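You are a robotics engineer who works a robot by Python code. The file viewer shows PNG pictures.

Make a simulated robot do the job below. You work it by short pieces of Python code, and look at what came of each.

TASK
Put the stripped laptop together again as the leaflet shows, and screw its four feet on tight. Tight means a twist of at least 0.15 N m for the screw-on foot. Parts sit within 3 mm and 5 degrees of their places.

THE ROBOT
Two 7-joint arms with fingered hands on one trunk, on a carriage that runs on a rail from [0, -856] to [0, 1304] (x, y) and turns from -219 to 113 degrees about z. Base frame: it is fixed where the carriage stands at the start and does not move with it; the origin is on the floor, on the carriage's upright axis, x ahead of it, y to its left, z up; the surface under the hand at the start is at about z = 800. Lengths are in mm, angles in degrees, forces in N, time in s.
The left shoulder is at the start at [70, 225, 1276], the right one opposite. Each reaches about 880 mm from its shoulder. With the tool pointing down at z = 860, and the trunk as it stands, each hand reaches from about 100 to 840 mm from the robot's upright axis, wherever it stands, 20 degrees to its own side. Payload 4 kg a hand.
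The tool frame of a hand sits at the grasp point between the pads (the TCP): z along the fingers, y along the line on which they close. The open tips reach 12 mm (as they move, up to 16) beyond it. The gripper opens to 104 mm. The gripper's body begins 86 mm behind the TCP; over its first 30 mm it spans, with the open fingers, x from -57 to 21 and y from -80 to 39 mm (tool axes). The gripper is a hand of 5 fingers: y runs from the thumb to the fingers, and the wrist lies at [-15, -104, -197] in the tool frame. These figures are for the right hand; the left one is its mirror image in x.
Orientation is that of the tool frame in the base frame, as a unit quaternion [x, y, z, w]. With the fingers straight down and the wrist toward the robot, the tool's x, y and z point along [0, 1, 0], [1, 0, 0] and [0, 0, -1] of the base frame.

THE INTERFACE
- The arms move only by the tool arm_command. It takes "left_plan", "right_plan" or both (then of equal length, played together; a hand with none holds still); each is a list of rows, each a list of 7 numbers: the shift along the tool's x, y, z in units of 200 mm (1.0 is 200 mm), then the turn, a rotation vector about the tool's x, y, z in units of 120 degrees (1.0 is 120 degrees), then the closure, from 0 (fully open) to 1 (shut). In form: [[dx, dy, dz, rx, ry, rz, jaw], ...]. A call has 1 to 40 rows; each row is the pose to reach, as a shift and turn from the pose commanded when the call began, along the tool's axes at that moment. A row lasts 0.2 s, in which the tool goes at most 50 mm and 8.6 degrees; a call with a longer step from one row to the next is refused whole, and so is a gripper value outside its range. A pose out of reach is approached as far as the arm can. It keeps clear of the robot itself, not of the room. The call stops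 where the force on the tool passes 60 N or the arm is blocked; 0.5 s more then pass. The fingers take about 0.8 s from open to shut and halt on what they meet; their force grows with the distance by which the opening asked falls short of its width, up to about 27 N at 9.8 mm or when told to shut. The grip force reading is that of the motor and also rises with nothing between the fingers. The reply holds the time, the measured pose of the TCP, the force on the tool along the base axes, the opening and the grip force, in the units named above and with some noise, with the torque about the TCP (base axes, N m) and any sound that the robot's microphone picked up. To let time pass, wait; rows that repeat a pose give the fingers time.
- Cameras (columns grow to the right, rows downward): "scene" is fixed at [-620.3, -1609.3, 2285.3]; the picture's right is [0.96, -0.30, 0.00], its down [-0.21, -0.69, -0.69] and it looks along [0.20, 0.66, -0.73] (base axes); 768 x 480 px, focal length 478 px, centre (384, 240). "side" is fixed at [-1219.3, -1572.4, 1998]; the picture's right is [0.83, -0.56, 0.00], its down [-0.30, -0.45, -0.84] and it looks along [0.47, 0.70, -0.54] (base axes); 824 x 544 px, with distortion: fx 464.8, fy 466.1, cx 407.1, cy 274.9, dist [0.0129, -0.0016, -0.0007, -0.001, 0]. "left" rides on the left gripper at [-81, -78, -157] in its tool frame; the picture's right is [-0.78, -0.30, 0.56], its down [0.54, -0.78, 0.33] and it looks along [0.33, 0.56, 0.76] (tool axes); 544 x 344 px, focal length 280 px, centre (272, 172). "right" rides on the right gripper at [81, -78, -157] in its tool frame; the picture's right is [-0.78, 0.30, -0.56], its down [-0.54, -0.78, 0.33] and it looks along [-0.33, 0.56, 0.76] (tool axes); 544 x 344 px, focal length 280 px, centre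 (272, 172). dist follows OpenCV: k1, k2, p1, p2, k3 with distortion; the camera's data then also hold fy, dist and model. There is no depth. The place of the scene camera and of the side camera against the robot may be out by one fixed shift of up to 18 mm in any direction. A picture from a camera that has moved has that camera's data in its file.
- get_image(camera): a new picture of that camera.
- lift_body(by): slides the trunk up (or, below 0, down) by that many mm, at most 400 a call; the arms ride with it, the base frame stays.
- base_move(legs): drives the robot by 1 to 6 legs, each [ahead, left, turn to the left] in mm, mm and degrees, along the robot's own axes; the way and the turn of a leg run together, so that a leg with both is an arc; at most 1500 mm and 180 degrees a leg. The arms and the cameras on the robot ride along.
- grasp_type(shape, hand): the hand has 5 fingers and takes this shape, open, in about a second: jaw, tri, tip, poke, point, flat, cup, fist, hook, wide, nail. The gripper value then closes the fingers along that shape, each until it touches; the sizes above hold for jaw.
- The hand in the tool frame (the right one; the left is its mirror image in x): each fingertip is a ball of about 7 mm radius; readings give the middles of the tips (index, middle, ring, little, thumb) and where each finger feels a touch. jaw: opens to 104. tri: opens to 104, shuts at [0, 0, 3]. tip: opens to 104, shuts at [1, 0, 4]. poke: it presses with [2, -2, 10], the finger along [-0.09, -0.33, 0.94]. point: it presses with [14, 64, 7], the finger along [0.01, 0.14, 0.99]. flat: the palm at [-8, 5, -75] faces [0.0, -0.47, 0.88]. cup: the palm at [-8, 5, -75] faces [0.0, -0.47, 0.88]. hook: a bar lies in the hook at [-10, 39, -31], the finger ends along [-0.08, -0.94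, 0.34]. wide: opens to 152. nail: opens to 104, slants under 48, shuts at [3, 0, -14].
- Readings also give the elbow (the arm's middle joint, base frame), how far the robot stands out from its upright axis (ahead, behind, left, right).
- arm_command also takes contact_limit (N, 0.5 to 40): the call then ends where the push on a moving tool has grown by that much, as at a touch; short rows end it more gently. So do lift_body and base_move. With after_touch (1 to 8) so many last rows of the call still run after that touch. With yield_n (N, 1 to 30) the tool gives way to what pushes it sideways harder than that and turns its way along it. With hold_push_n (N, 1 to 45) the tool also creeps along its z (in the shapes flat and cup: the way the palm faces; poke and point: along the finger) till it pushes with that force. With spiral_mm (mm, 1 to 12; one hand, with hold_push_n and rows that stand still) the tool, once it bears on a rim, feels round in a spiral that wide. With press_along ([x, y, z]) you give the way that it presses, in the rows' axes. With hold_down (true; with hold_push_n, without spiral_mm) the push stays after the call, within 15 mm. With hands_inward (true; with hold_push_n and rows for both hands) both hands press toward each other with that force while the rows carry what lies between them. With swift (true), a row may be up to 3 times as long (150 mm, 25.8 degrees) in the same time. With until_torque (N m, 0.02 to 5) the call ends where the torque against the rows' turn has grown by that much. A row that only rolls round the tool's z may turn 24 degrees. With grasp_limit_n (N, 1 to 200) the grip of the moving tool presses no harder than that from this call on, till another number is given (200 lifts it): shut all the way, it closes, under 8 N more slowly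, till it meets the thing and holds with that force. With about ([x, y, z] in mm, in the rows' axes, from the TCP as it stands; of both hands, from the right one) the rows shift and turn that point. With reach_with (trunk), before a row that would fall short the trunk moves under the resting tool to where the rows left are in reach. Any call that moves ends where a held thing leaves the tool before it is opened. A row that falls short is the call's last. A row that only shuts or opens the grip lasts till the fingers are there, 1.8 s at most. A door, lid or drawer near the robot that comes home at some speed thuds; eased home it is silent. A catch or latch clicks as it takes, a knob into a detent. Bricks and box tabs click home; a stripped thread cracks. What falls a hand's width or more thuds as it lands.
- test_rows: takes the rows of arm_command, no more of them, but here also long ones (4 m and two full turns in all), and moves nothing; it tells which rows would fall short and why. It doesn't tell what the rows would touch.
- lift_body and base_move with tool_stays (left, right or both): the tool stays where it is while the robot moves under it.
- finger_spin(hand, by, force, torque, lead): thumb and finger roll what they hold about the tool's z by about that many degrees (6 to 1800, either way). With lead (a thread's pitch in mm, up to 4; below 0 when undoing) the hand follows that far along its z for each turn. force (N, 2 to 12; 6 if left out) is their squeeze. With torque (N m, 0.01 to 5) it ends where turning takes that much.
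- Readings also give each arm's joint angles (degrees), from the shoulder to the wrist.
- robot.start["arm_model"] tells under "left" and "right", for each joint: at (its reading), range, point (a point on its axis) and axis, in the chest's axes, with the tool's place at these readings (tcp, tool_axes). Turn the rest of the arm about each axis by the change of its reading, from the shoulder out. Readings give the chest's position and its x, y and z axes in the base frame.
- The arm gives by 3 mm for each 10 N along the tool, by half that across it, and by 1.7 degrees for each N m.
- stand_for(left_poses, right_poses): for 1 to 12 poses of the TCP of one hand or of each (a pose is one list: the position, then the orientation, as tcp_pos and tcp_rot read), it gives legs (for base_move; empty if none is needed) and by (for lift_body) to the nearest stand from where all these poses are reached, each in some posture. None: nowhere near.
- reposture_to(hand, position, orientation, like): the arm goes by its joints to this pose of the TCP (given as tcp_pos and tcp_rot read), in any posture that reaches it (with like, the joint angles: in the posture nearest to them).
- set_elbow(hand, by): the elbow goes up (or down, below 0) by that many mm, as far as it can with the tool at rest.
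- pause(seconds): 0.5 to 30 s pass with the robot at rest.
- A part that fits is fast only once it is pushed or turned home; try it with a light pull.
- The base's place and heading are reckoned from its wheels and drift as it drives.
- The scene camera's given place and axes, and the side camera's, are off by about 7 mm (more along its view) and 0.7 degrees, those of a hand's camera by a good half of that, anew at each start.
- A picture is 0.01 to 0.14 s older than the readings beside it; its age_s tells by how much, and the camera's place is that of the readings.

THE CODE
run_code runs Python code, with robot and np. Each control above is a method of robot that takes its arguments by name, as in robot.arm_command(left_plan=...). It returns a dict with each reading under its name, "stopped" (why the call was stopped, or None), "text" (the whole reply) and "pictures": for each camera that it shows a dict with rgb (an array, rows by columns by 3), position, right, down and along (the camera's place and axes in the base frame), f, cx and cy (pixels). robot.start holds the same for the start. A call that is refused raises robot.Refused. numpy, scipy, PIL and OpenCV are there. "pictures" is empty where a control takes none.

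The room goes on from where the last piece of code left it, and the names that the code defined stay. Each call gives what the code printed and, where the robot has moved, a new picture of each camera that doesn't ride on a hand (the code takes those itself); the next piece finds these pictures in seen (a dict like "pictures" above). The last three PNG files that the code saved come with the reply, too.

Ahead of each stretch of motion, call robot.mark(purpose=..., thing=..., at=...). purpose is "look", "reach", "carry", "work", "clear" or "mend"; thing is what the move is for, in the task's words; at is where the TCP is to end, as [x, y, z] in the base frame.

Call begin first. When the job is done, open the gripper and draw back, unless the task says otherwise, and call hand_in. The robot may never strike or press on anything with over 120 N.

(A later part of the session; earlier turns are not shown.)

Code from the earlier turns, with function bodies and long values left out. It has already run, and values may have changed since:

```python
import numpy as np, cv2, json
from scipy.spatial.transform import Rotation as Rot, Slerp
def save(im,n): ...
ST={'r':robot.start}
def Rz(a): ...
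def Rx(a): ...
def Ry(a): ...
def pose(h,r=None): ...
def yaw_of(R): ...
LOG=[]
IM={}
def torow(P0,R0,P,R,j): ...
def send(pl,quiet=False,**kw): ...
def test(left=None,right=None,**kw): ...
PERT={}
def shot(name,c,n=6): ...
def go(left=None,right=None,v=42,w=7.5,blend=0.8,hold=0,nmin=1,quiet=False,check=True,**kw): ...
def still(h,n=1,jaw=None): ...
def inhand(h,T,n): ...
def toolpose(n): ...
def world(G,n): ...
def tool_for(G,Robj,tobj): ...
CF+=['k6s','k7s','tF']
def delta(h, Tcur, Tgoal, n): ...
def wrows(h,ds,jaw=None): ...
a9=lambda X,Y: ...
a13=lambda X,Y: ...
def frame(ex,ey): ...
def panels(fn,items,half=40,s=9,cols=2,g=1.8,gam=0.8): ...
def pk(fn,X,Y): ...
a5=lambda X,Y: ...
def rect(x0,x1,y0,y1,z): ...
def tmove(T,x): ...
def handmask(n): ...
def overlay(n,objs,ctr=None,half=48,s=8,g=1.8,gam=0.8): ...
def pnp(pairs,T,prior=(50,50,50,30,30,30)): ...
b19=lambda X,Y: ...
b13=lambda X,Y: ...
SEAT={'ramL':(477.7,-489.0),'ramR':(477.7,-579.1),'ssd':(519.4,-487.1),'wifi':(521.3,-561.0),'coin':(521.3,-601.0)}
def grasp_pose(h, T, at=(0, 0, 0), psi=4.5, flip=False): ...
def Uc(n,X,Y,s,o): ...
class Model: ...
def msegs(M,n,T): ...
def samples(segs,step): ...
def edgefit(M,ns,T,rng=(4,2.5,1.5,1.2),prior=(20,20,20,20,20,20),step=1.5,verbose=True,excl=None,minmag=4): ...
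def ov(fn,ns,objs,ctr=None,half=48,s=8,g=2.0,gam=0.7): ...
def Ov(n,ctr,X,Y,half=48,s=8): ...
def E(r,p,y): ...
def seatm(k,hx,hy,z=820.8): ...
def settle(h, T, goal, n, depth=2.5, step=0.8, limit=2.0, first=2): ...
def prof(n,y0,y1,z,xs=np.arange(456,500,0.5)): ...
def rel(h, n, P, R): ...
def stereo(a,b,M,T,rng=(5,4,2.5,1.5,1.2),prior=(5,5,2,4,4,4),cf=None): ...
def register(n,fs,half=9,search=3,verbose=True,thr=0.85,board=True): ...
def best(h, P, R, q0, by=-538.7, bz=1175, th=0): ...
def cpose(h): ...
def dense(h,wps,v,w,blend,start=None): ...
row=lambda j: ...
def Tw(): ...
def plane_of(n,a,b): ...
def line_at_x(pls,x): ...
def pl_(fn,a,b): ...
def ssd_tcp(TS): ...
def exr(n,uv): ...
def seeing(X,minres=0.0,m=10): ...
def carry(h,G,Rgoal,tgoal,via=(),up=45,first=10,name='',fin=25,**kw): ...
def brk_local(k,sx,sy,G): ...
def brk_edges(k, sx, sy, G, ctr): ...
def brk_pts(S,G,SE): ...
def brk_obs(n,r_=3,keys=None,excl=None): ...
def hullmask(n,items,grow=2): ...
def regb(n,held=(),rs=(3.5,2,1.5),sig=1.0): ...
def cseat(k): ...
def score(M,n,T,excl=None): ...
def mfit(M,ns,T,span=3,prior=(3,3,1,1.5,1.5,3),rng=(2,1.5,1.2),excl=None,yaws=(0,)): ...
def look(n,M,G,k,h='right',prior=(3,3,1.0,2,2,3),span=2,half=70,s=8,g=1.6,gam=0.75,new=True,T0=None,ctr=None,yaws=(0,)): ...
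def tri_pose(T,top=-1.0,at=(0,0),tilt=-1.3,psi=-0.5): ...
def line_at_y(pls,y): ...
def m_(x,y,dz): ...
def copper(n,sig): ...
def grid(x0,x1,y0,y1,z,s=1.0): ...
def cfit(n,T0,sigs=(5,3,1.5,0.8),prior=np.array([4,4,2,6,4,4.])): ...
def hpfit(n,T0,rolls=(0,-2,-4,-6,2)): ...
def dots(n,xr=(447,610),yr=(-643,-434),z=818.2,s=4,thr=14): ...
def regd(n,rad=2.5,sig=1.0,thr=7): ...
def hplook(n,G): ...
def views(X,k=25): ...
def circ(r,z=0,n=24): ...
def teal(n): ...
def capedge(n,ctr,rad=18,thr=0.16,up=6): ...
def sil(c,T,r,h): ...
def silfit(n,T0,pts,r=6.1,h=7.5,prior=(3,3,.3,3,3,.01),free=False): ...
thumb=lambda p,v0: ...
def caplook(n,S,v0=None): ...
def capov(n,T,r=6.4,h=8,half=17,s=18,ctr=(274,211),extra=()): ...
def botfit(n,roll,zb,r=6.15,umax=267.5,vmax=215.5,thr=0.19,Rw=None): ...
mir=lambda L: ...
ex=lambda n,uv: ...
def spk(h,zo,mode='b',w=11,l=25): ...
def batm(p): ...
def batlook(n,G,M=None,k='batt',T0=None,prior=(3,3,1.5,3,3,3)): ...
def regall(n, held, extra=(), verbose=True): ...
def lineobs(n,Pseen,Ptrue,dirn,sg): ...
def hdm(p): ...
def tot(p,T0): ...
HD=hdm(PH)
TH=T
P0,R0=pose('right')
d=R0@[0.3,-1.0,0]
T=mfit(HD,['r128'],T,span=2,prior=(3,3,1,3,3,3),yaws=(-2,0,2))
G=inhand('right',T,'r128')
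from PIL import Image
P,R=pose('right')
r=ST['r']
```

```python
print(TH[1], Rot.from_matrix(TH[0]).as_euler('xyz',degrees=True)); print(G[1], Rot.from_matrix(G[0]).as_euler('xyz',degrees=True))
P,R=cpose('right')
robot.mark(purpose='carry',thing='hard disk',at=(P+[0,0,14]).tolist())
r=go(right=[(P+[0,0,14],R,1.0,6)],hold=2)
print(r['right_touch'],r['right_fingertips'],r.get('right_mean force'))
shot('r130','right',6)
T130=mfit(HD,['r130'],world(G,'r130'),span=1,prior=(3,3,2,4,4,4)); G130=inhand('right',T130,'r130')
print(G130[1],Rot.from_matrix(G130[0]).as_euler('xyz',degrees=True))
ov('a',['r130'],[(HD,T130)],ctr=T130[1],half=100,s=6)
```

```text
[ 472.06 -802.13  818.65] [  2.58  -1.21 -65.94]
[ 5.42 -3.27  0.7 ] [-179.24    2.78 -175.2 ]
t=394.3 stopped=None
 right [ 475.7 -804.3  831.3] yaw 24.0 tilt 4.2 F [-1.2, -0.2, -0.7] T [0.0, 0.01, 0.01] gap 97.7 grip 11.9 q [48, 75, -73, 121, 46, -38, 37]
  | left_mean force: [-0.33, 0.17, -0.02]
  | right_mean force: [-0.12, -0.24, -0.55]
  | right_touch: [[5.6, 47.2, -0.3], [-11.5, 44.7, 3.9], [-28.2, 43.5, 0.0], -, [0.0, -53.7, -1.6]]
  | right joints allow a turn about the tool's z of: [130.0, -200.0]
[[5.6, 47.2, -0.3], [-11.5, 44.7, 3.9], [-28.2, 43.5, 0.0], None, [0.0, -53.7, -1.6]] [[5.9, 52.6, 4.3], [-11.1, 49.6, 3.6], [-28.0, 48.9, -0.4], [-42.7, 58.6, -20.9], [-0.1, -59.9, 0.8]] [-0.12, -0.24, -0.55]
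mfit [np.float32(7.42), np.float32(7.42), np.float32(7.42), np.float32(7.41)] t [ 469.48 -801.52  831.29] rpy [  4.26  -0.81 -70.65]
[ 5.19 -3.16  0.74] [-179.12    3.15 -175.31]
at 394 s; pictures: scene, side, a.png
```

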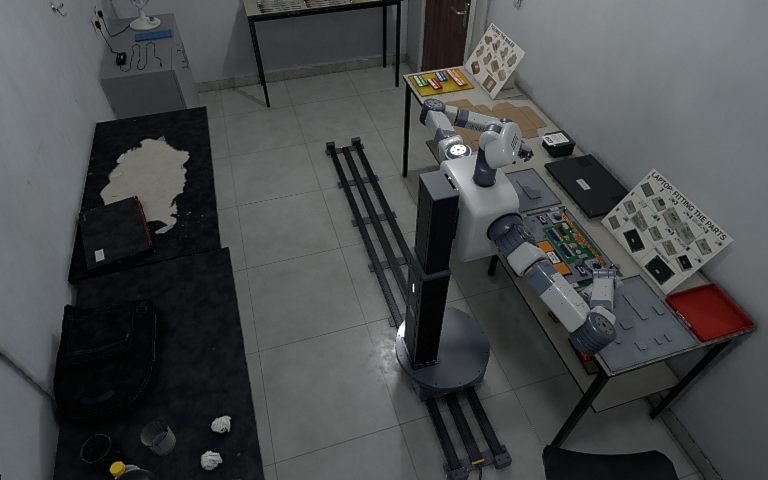

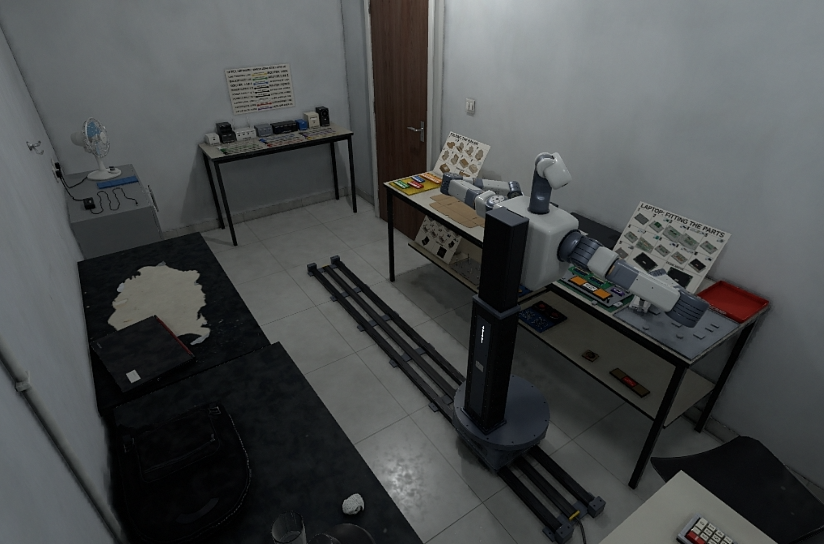

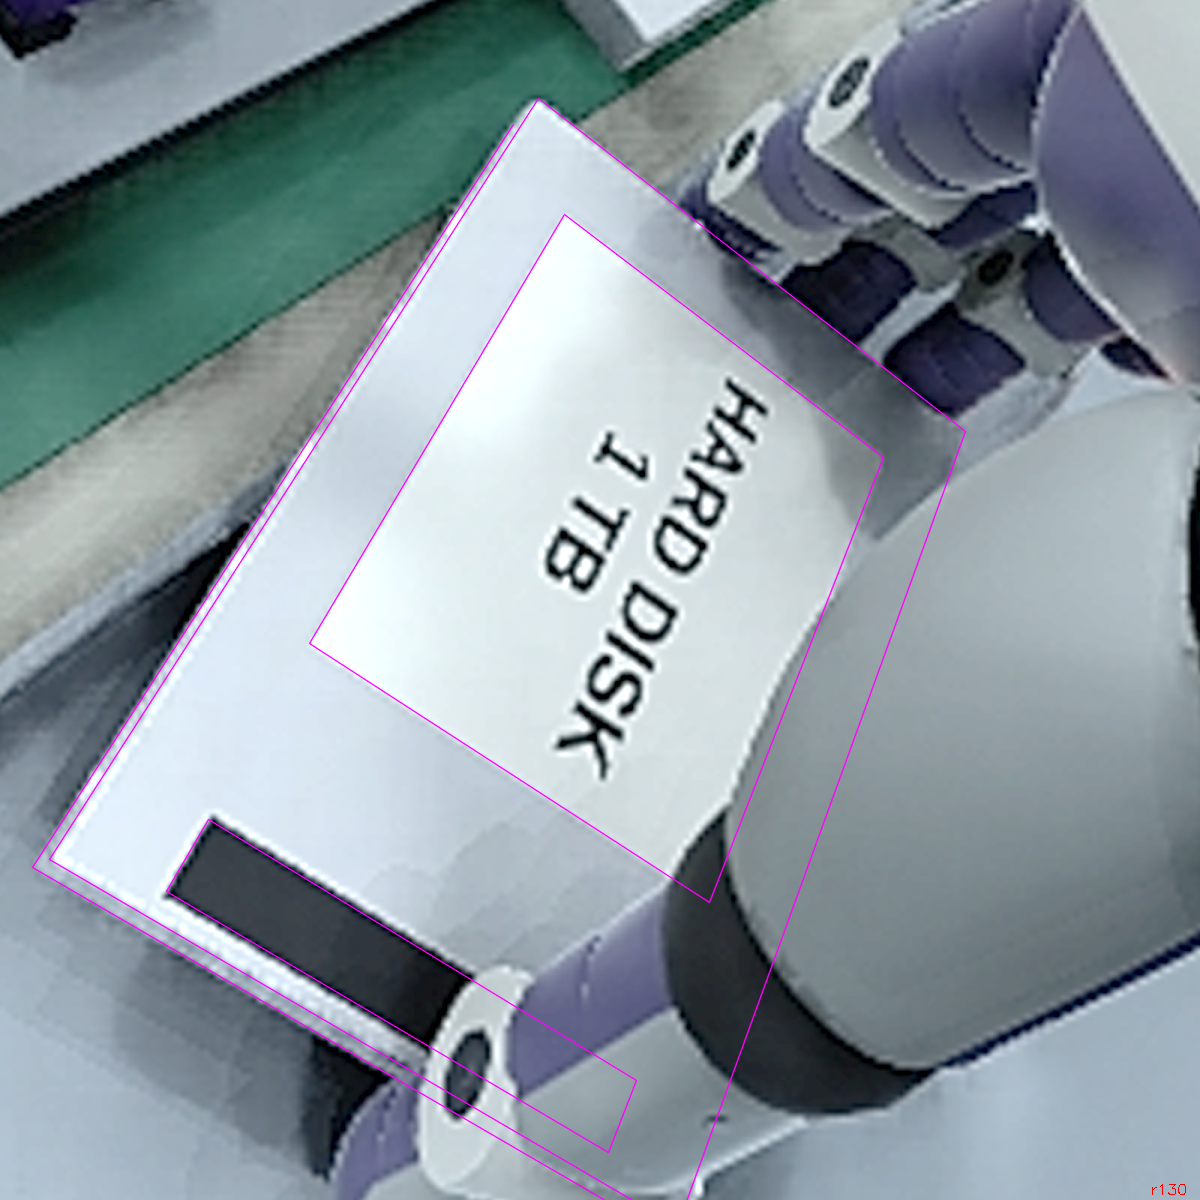

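```python
G=G130
Rgoal=Rz(0.05); tgoal=np.r_[SEAT['drive'],820.8+15]
Pg,Rg=tool_for(G,Rgoal,tgoal); P0,R0=cpose('right'); print(Pg,yaw_of(Rg))
sl=Slerp([0,1],Rot.from_matrix([R0,Rg]))
W=[(P0+[0,5,32],R0,1.0,25),(np.array([455,-690,872.]),sl(0.3).as_matrix(),1.0,36),(np.array([425,-520,868.]),sl(0.85).as_matrix(),1.0,36),(Pg+[0,0,18],Rg,1.0,30),(Pg,Rg,1.0,12)]
t=test(right=W)
if 'every row is in reach' in t['text']:
    robot.mark(purpose='carry',thing='hard disk',at=Pg.tolist())
    r=go(right=W,hold=1)
    T=batlook('r131',G,M=HD,k='drive')
```

```text
[ 409.35 -426.65  836.21] 94.73691237402667
17 rows: every row is in reach
right fingertips at the last pose, as now bent (base frame): [[396.0, -375.0, 830.0], [413.0, -377.0, 829.0], [431.0, -376.0, 832.0], [446.0, -365.0, 852.0], [412.0, -487.0, 834.0]]
t=398.2 stopped=None
 right [ 408.2 -427.9  832.7] yaw 94.7 tilt 3.1 F [-0.5, -0.9, -1.3] T [0.01, 0.03, 0.02] gap 97.7 grip 11.9 q [64, 16, -85, 98, 78, -57, -17]
  | right_touch: [[6.1, 46.0, 1.0], [-11.1, 44.7, 3.9], [-27.0, 44.0, -0.2], -, [-1.6, -55.7, 0.3]]
  | right joints allow a turn about the tool's z of: [170.0, -160.0]
Traceback (most recent call last):
  File "code288", line 10, in <module>
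    T=batlook('r131',G,M=HD,k='drive')
  File "code266", line 7, in batlook
    M=M or BATM; shot(n,'right',6); regd(n); f=(lambda:world(G,n)) if T0 is None else (lambda:T0)
                                    ~~~~^^^
  File "code195", line 17, in regd
    dd=(Dn[:,None,:2]-DOT[None,:,:2]).reshape(-1,2); dd=dd[np.linalg.norm(dd,axis=1)<rad+2]; k=np.argmax([(np.linalg.norm(dd-a,axis=1)<0.8).sum() for a in dd]); sh=dd[k]; rd=1.3
                                                                                               ~~~~~~~~~^^^^^^^^^^^^^^^^^^^^^^^^^^^^^^^^^^^^^^^^^^^^^^^^^^^^^^^
ValueError: attempt to get argmax of an empty sequence
at 398 s; pictures: scene, side
```

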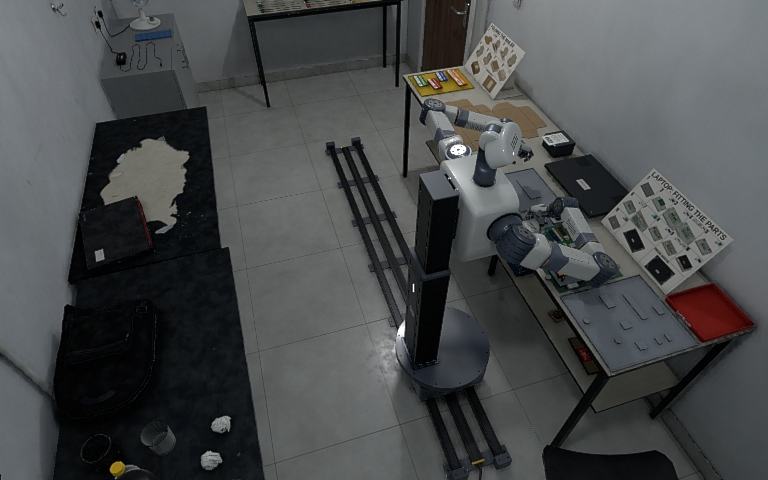

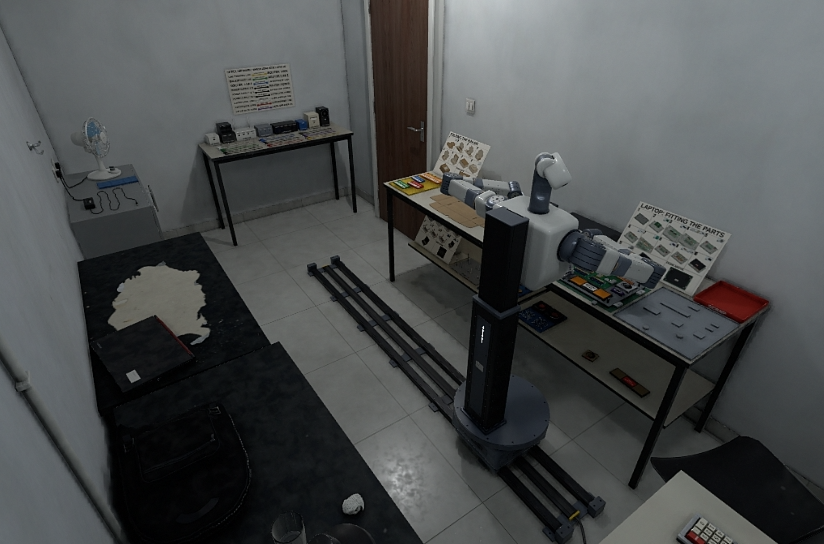

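```python
Image.fromarray(IM['r131']['rgb'].astype(np.uint8)).resize((1632,1032),Image.LANCZOS).save('b.png')
n='r131'
register(n,CF,thr=0.8)
Tw=world(G,n); print(Tw[1])
Sm,St=cseat('drive')
ov('a',[n],[(HD,Tw),(Sm,St)],ctr=Tw[1],half=115,s=6,g=2.0,gam=0.7)
```

```text
r131 no marks
[ 402.51 -431.12  834.3 ]
at 398 s; pictures: b.png, a.png
```

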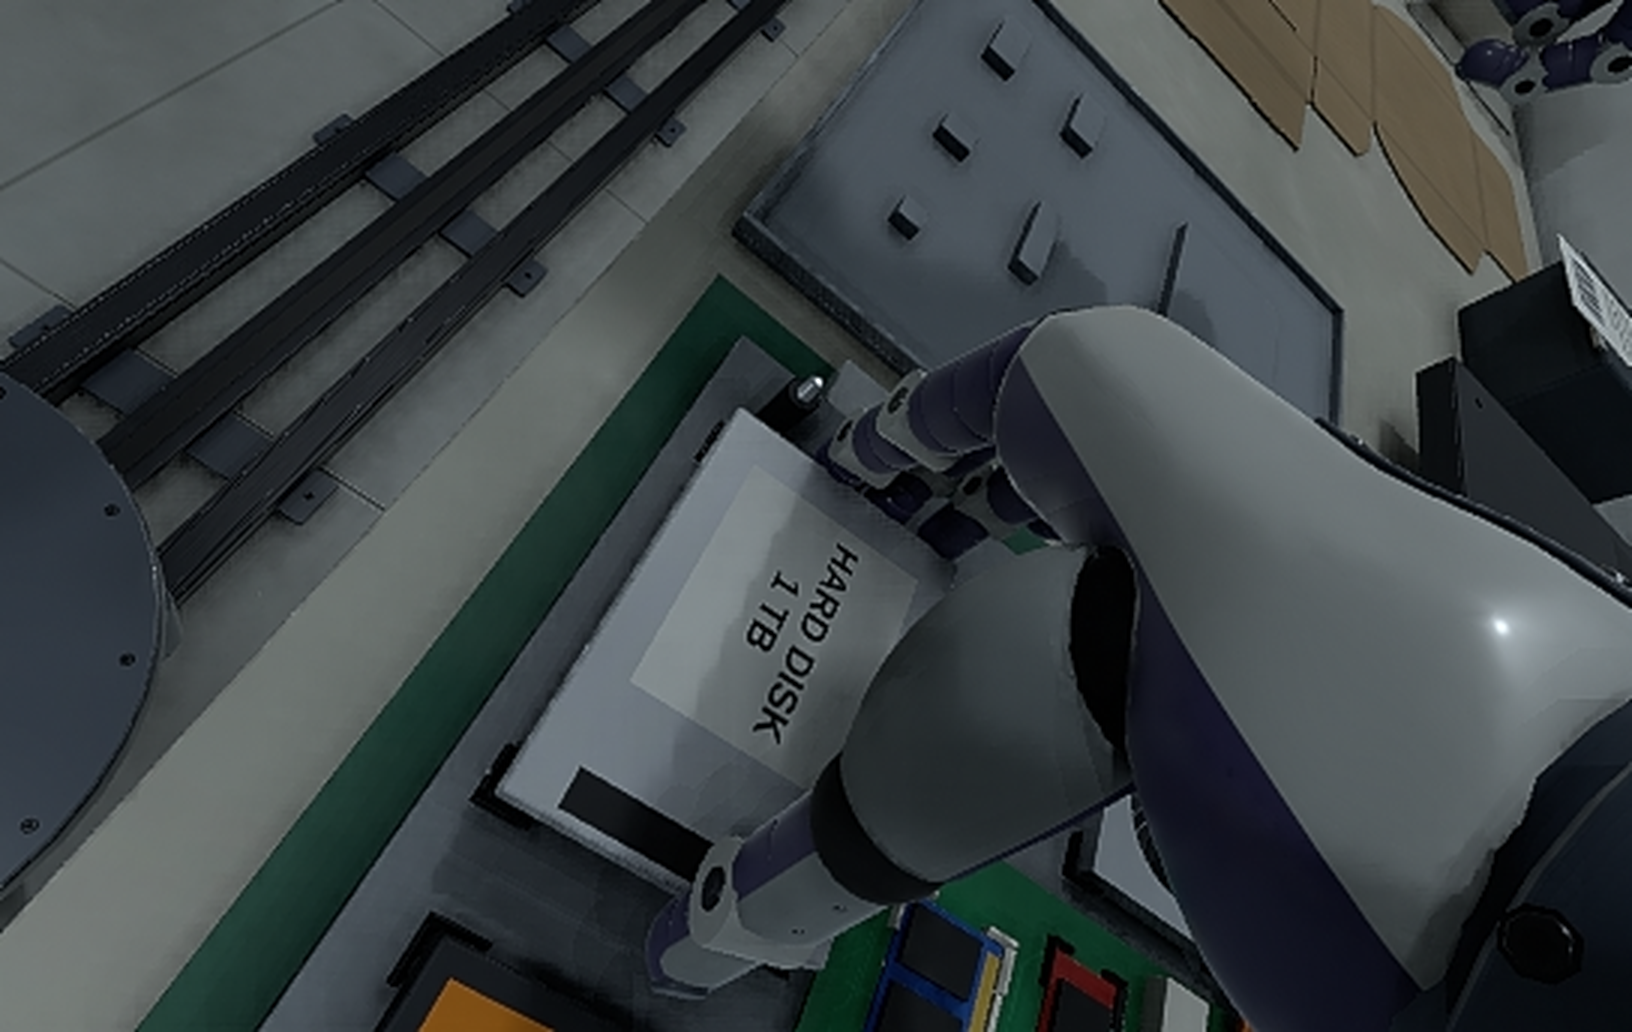

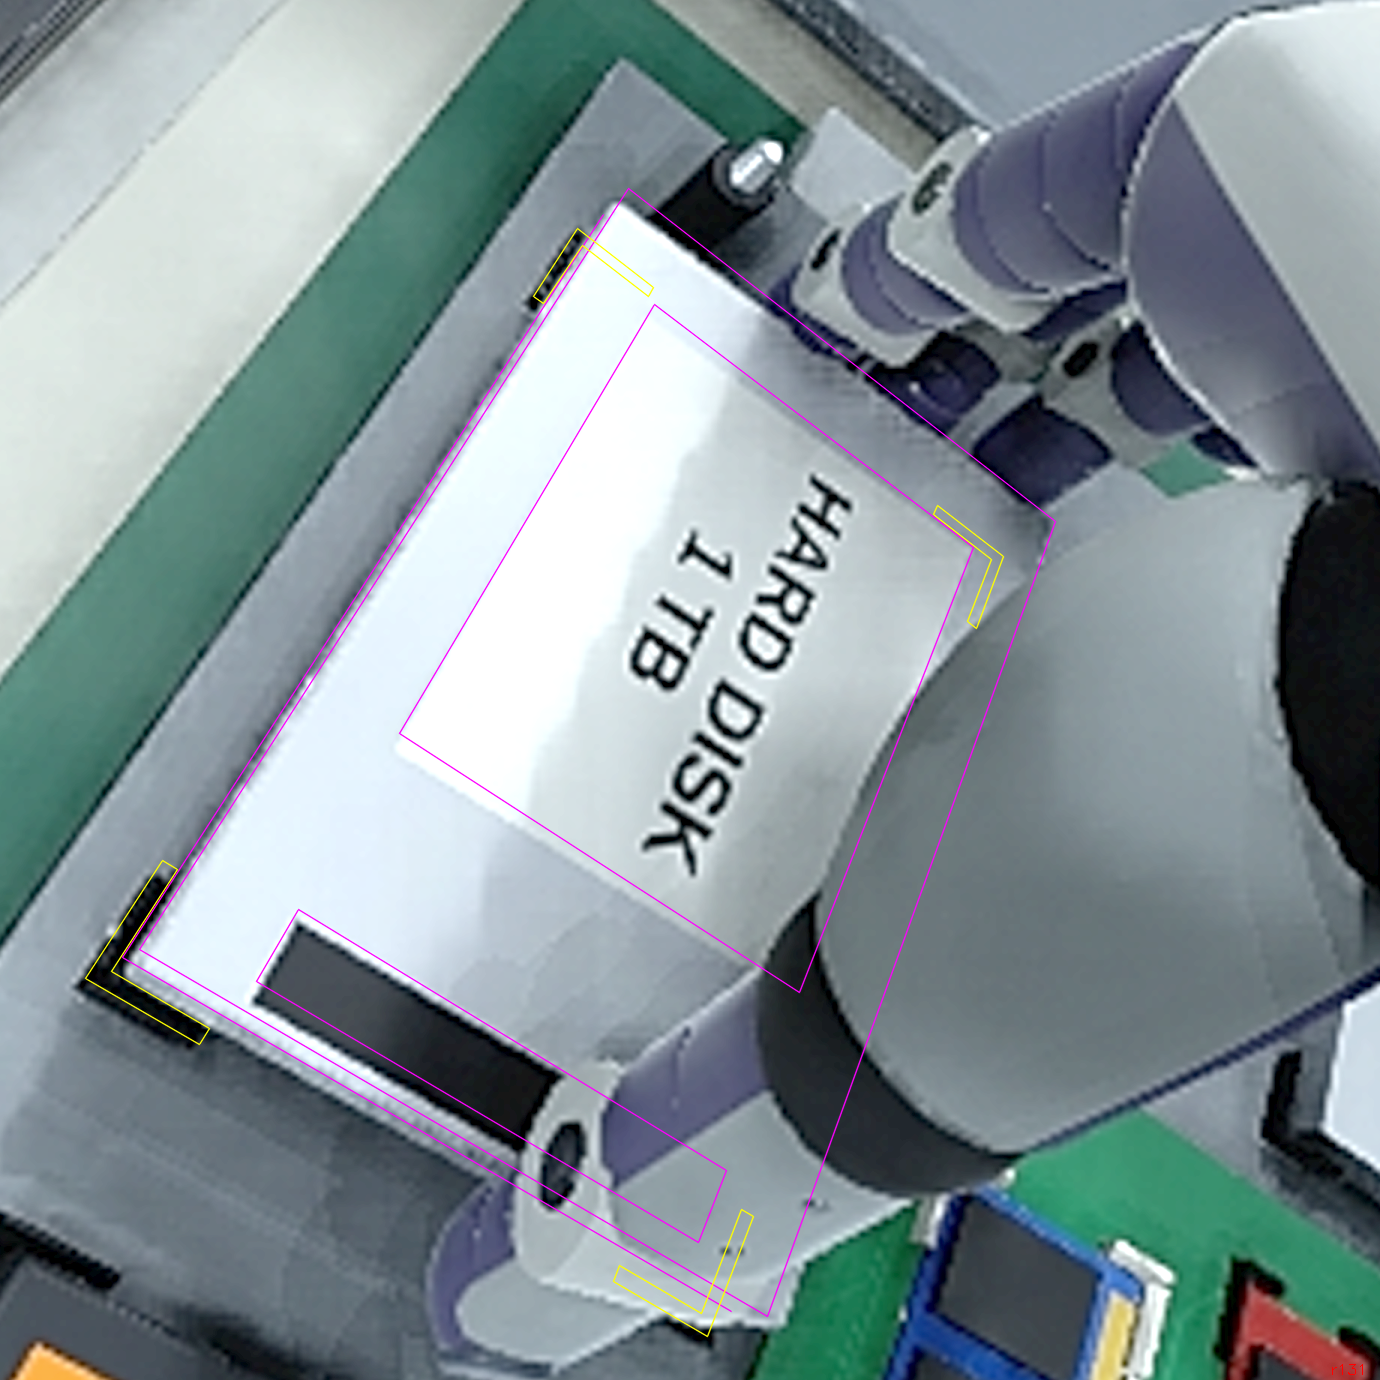

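```python
def hdlook(n,G,new=True,prior=(3,3,1.0,2,2,3),span=2):
    if new: shot(n,'right',6)
    PERT.pop(n,None); M=HD;k='drive'
    T=mfit(M,[n],world(G,n),span=span,prior=prior); G=inhand('right',T,n)
    regb(n,[(M,world(G,n))]); T=mfit(M,[n],world(G,n),span=1,prior=prior); G=inhand('right',T,n)
    print('off',T[1][:2]-SEAT[k],'G',G[1],Rot.from_matrix(G[0]).as_euler('xyz',degrees=True))
    hx,hy=35,50
    for sx,sy in ((-1,1),(-1,-1),(1,1),(1,-1)): print('  corner',sx,sy,(T[0]@[sx*hx,sy*hy,-7]+T[1]-np.r_[Rz(0.05)[:2,:2]@[sx*hx,sy*hy]+SEAT[k],813.8]).round(2))
    Sm,St=cseat(k); ob=[(msegs(M,n,T),T),(msegs(Sm,n,St),St)]
    for kk in ('batt',)+tuple(x for x in SEAT if x.startswith(('fan','spk','speak'))):
        S2,St2=cseat(kk); ob.append((msegs(S2,n,St2),St2))
    save(np.hstack([overlay(n,ob,np.r_[np.array(SEAT[k])+[sx*hx,sy*hy],818],22,12,2.2,0.7) for sx,sy in ((-1,1),(-1,-1),(1,1))]),'a.png')
    save(overlay(n,ob,T[1]+[0,-20,-10],130,5,2.2,0.7),'b.png')
    return T,G
print(list(SEAT))
T,G=hdlook('r131',G,new=False)
```

```text
['ramL', 'ramR', 'ssd', 'wifi', 'coin', 'fanL', 'fanR', 'spkL', 'spkR', 'drive', 'batt', 'hp']
mfit [np.float32(7.59), np.float32(7.59), np.float32(7.59), np.float32(7.59)] t [ 402.84 -431.98  833.78] rpy [-0.38 -1.84  0.53]
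regb r131 15 med 0.17 shift [ 0.06  0.84 -0.73]
mfit [np.float32(7.59), np.float32(7.59), np.float32(7.59), np.float32(7.59)] t [ 402.86 -431.09  832.88] rpy [-0.21 -1.93  0.54]
off [-1.54 -0.86] G [ 4.87 -4.    1.41] [-179.17    4.8  -175.78]
  corner -1 1 [-1.71 -1.19 10.73]
  corner -1 -1 [-0.86 -1.18 11.1 ]
  corner 1 1 [-1.75 -0.59 13.08]
  corner 1 -1 [-0.9  -0.58 13.45]
at 398 s; pictures: a.png, b.png
```

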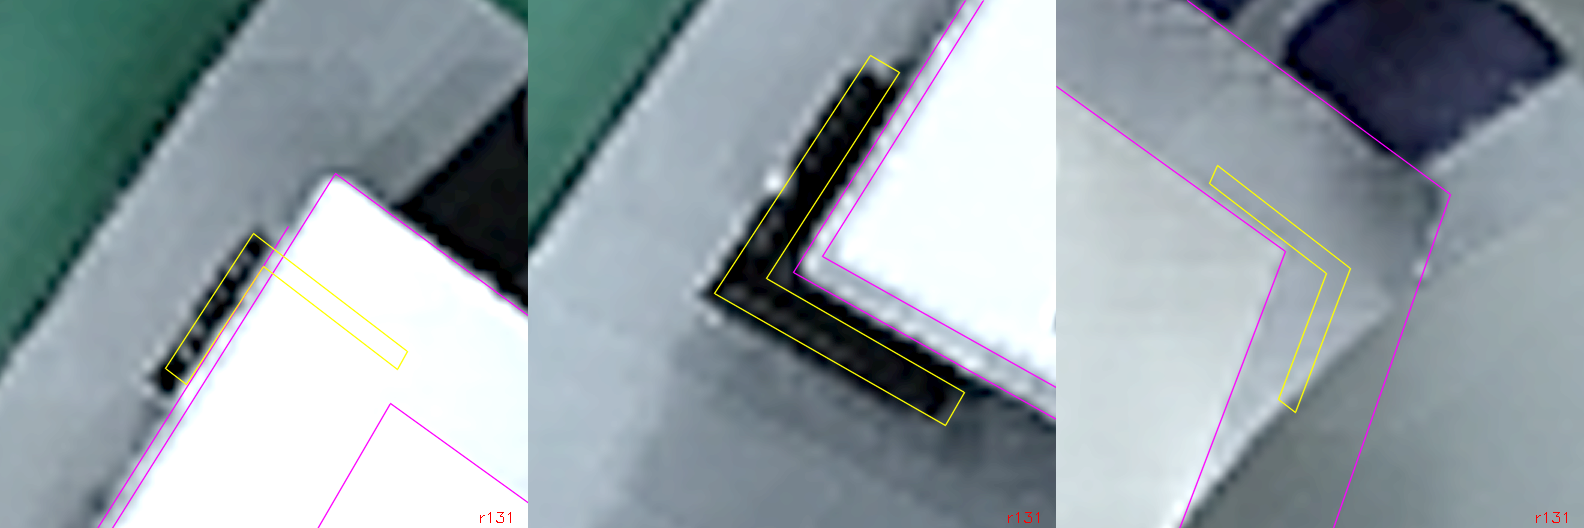

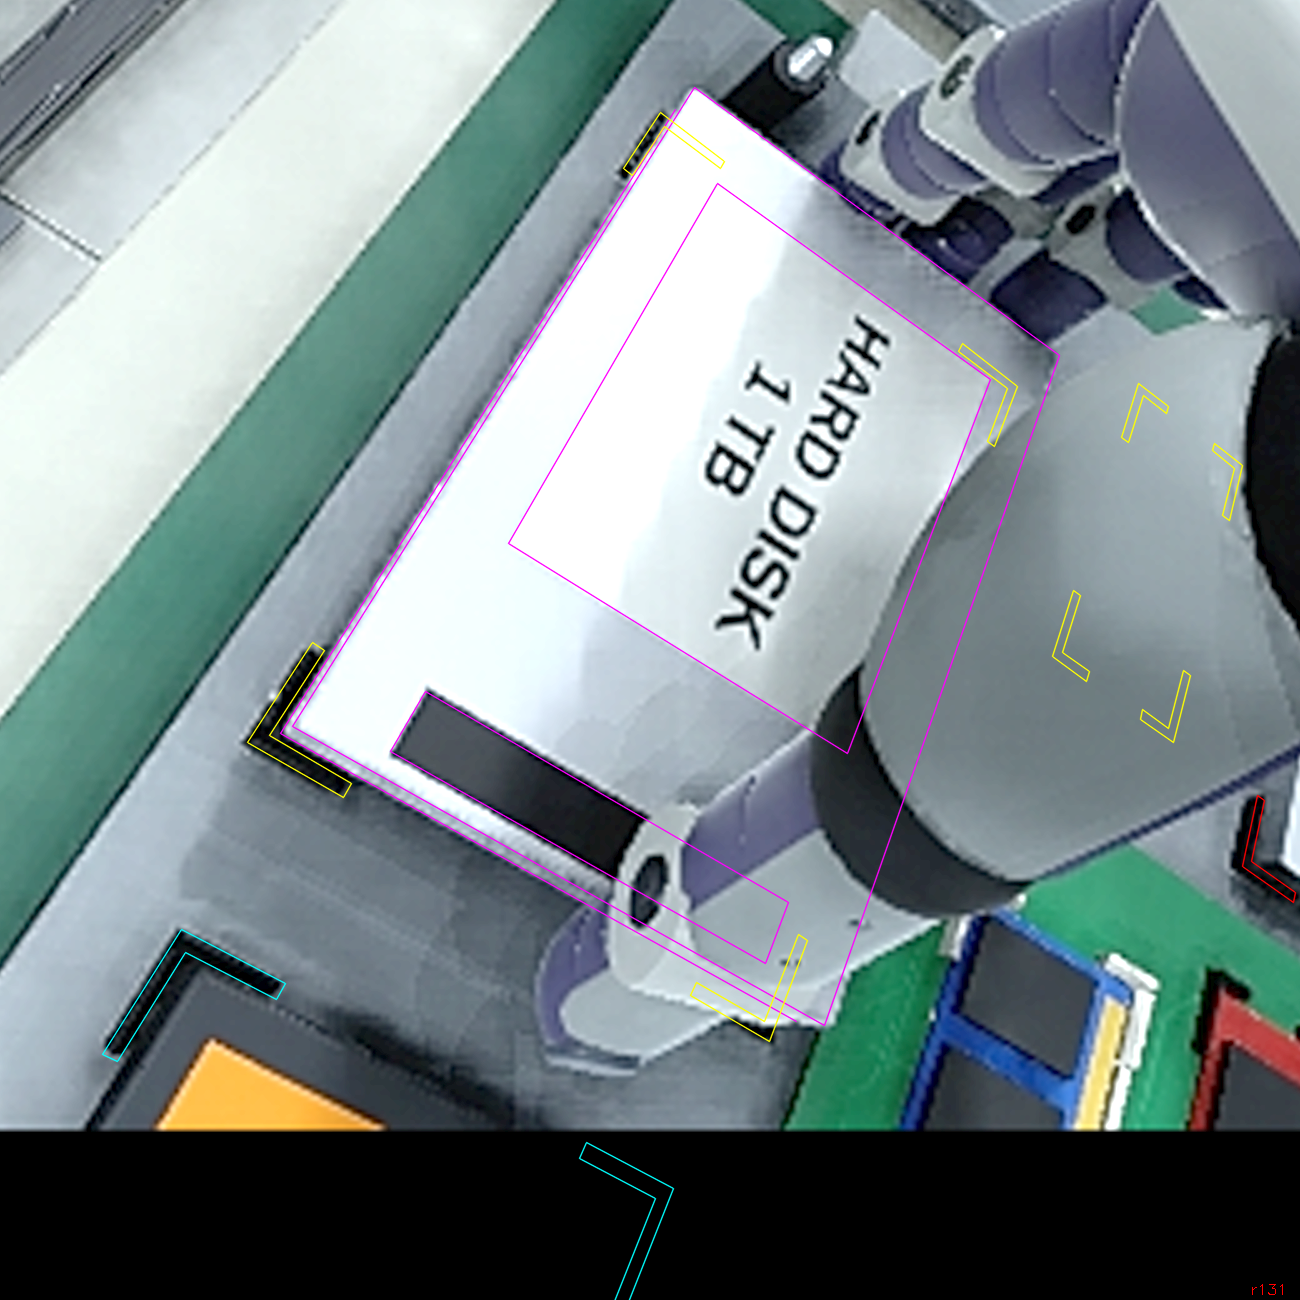

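```python
r=ST['r']
for t in r['right_fingertips']: print((G[0].T@(np.array(t)-G[1])).round(1))
Pc,Rc=toolpose('r131'); print(Pc,pose('right')[0],cpose('right')[0])
```

```text
[-5.2 56.1 -3.3]
[11.2 54.2 -4.3]
[28.9 55.2 -1.4]
[44.6 66.2 17.7]
[  8.8 -56.5   0.7]
[ 407.45 -426.68  833.99] [ 408.2 -427.9  832.7] [ 408.2 -427.9  832.7]
at 398 s; pictures: none, as the robot has not moved
```

```python
Rg=Rz(0.05)@Rx(1.5)
def hdgoal(z): return (Rg,np.r_[SEAT['drive'],813.8+z]+Rg@[0,0,7.])
Pn,Rn=delta('right',T,hdgoal(6.8),'r131'); P0,R0=pose('right'); print(Pn-P0)
robot.mark(purpose='carry',thing='hard disk',at=(Pn-[0,0,4]).tolist())
r=go(right=[(Pn,Rn,1.0,4)],hold=1)
T,G=hdlook('r132',G,span=1)
```

```text
[ 1.61  0.61 -5.31]
t=399.3 stopped=None
 right [ 410.6 -426.5  828.4] yaw 94.8 tilt 4.9 F [-0.4, 0.0, 0.5] T [0.0, 0.0, 0.0] gap 98.7 grip 12.2 q [63, 17, -84, 97, 80, -56, -20]
  | right_touch: [[5.8, 46.3, 0.7], [-10.4, 45.0, 4.3], [-26.9, 44.0, 0.1], -, [0.2, -55.2, -1.6]]
  | right joints allow a turn about the tool's z of: [180.0, -150.0]
mfit [np.float32(7.47), np.float32(7.47), np.float32(7.47), np.float32(7.47)] t [ 404.65 -430.46  828.22] rpy [ 1.32 -1.15  0.54]
regb r132 18 med 0.18 shift [-0.17  0.14 -0.34]
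mfit [np.float32(7.47), np.float32(7.47), np.float32(7.47), np.float32(7.47)] t [ 404.48 -430.31  827.79] rpy [ 1.39 -1.19  0.52]
off [ 0.08 -0.08] G [ 4.98 -3.89  1.81] [-179.23    5.94 -175.72]
  corner -1 1 [-0.21 -0.22  7.48]
  corner -1 -1 [ 0.66 -0.18  5.06]
  corner 1 1 [-0.23  0.36  8.94]
  corner 1 -1 [0.65 0.39 6.51]
at 399 s; pictures: scene, side, a.png, b.png
```

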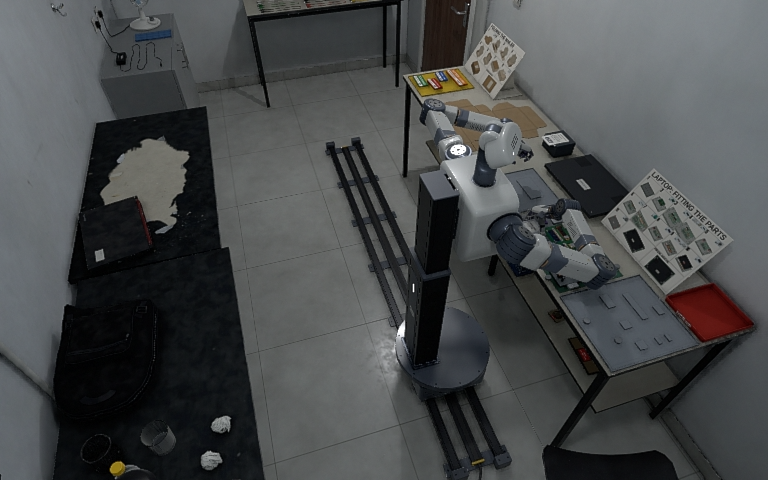

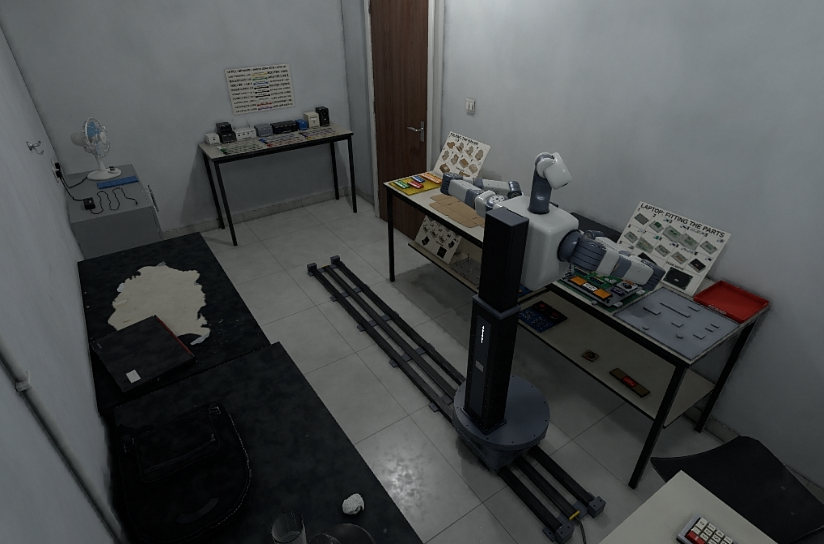

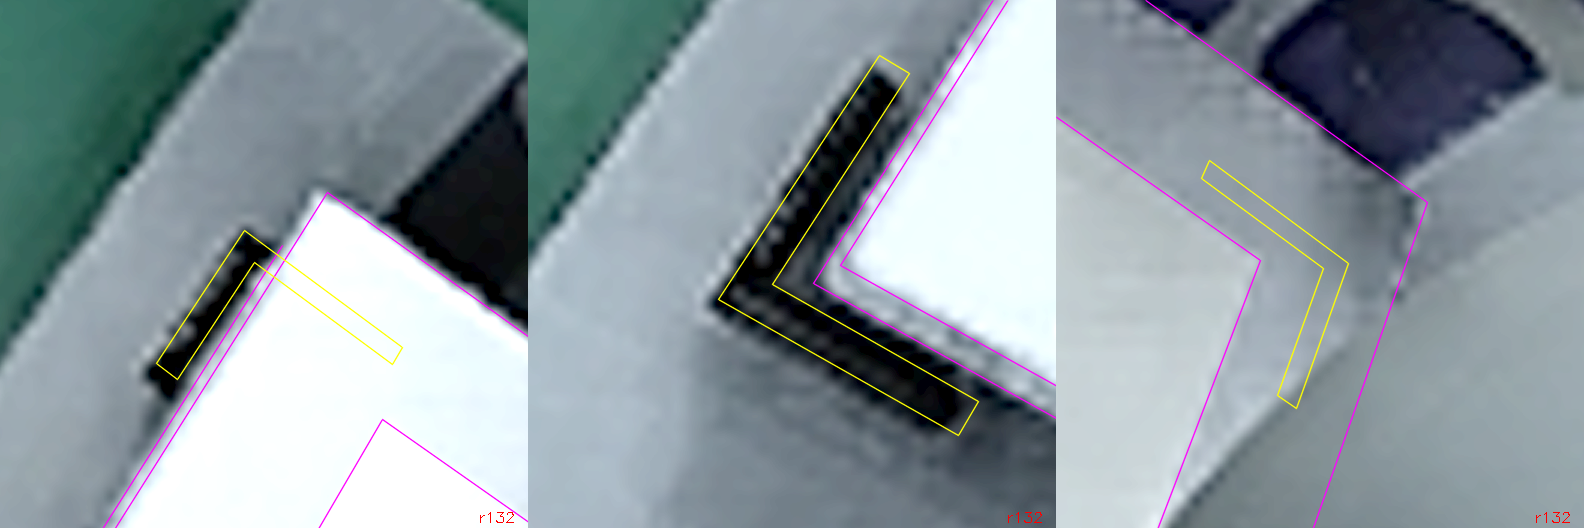

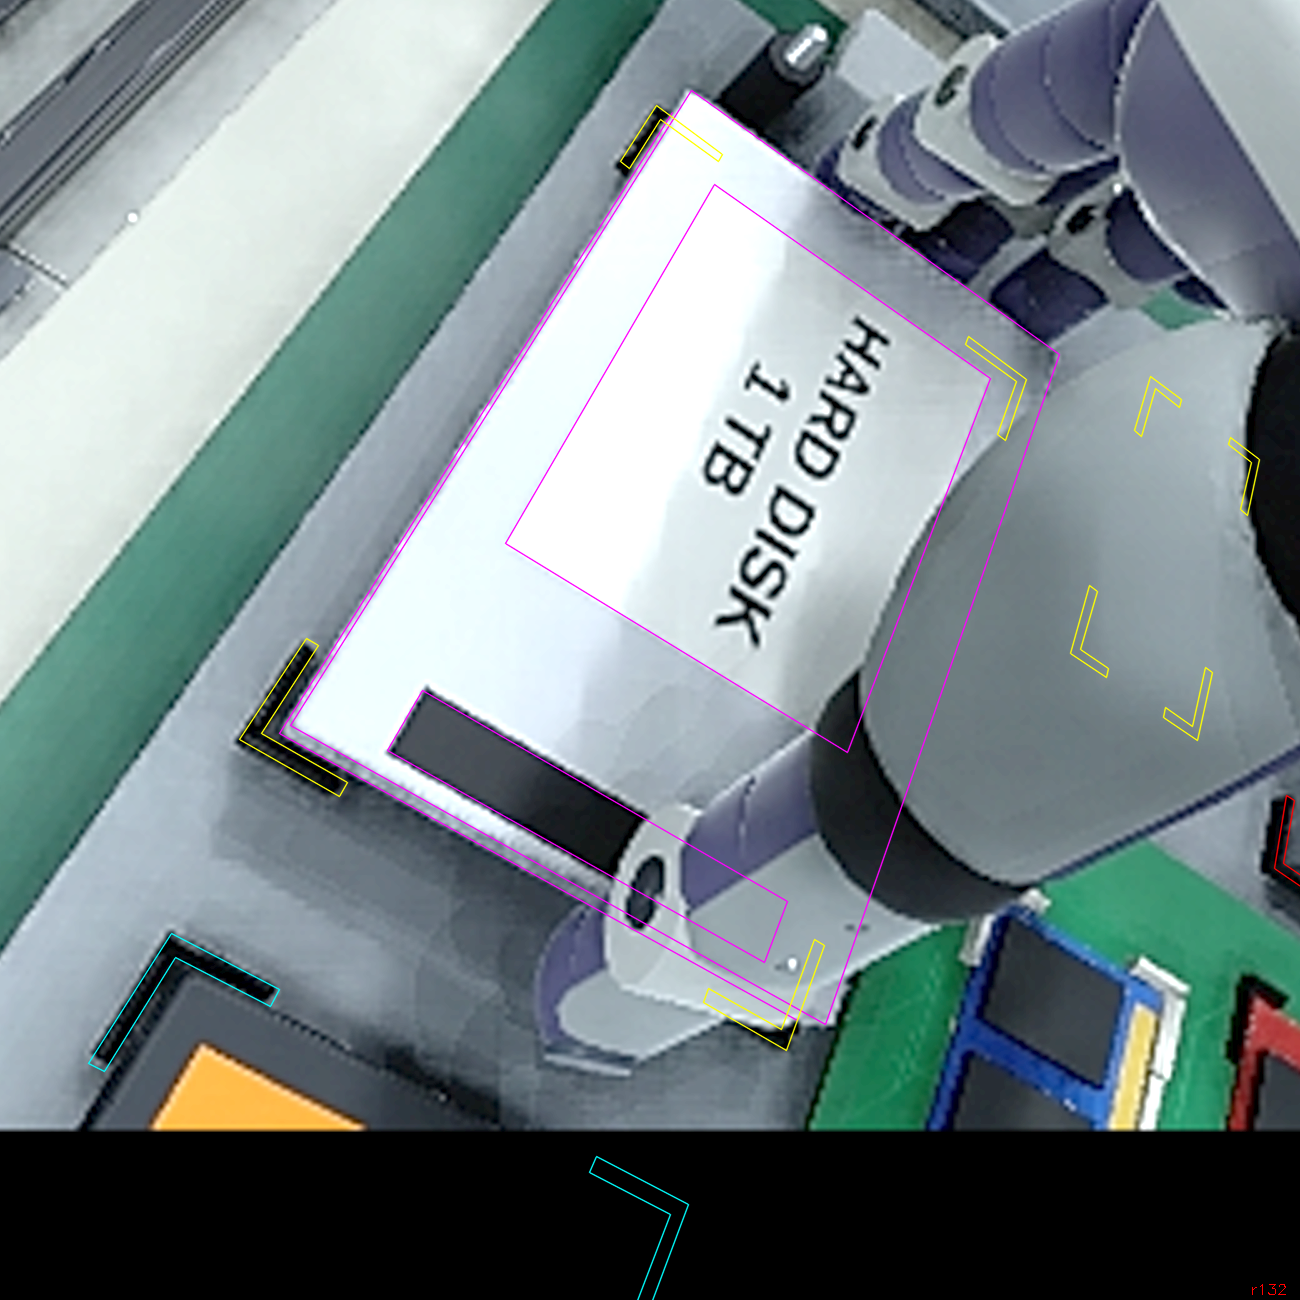

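```python
Rg=Rz(-0.05)@Rx(1.5)@Ry(0.6)
Pn,Rn=delta('right',T,hdgoal(6.5),'r132'); P0,R0=pose('right'); print(Pn-P0)
rows=[torow(P0,R0,Pn-[0,0,z],Rn,1.0) for z in (0,1.2,2.4,3.4,4.4,5.2)]
r=send({'right_plan':rows},contact_limit=1.8)
T,G=hdlook('r133',G,span=1)
```

```text
[ 0.08 -0.15 -0.64]
t=400.9 stopped=stopped in row 5 (right hand): the force on the tool changed by as much as was asked; the commanded pose now lies on the row's line, as far along as the tool got
 right [ 409.7 -427.8  826.3] yaw 93.8 tilt 6.6 F [-0.5, 0.4, -0.4] T [0.09, -0.05, 0.01] gap 98.7 grip 11.7 q [62, 17, -83, 95, 82, -56, -20]
  | right_touch: [[6.2, 45.7, 1.3], [-11.0, 45.1, 5.3], [-27.5, 43.5, 0.9], -, [1.0, -54.7, -1.4]]
  | right joints allow a turn about the tool's z of: [180.0, -150.0]
  | stopped in row 5 (right hand): the force on the tool changed by as much as was asked; the commanded pose now lies on the row's line, as far along as the tool got
mfit [np.float32(7.42), np.float32(7.41), np.float32(7.41), np.float32(7.41)] t [ 404.22 -431.16  825.87] rpy [ 1.5   1.28 -0.87]
regb r133 17 med 0.17 shift [-0.35  0.84 -1.31]
mfit [np.float32(7.42), np.float32(7.42), np.float32(7.42), np.float32(7.42)] t [ 403.8  -430.33  824.55] rpy [ 1.49  1.34 -0.88]
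off [-0.6  -0.11] G [ 5.49 -3.81  1.84] [-179.17    5.24 -175.09]
  corner -1 1 [0.09 0.62 5.87]
  corner -1 -1 [-1.6   0.67  3.28]
  corner 1 1 [ 0.07 -0.52  4.23]
  corner 1 -1 [-1.62 -0.47  1.64]
at 401 s; pictures: scene, side, a.png, b.png
```

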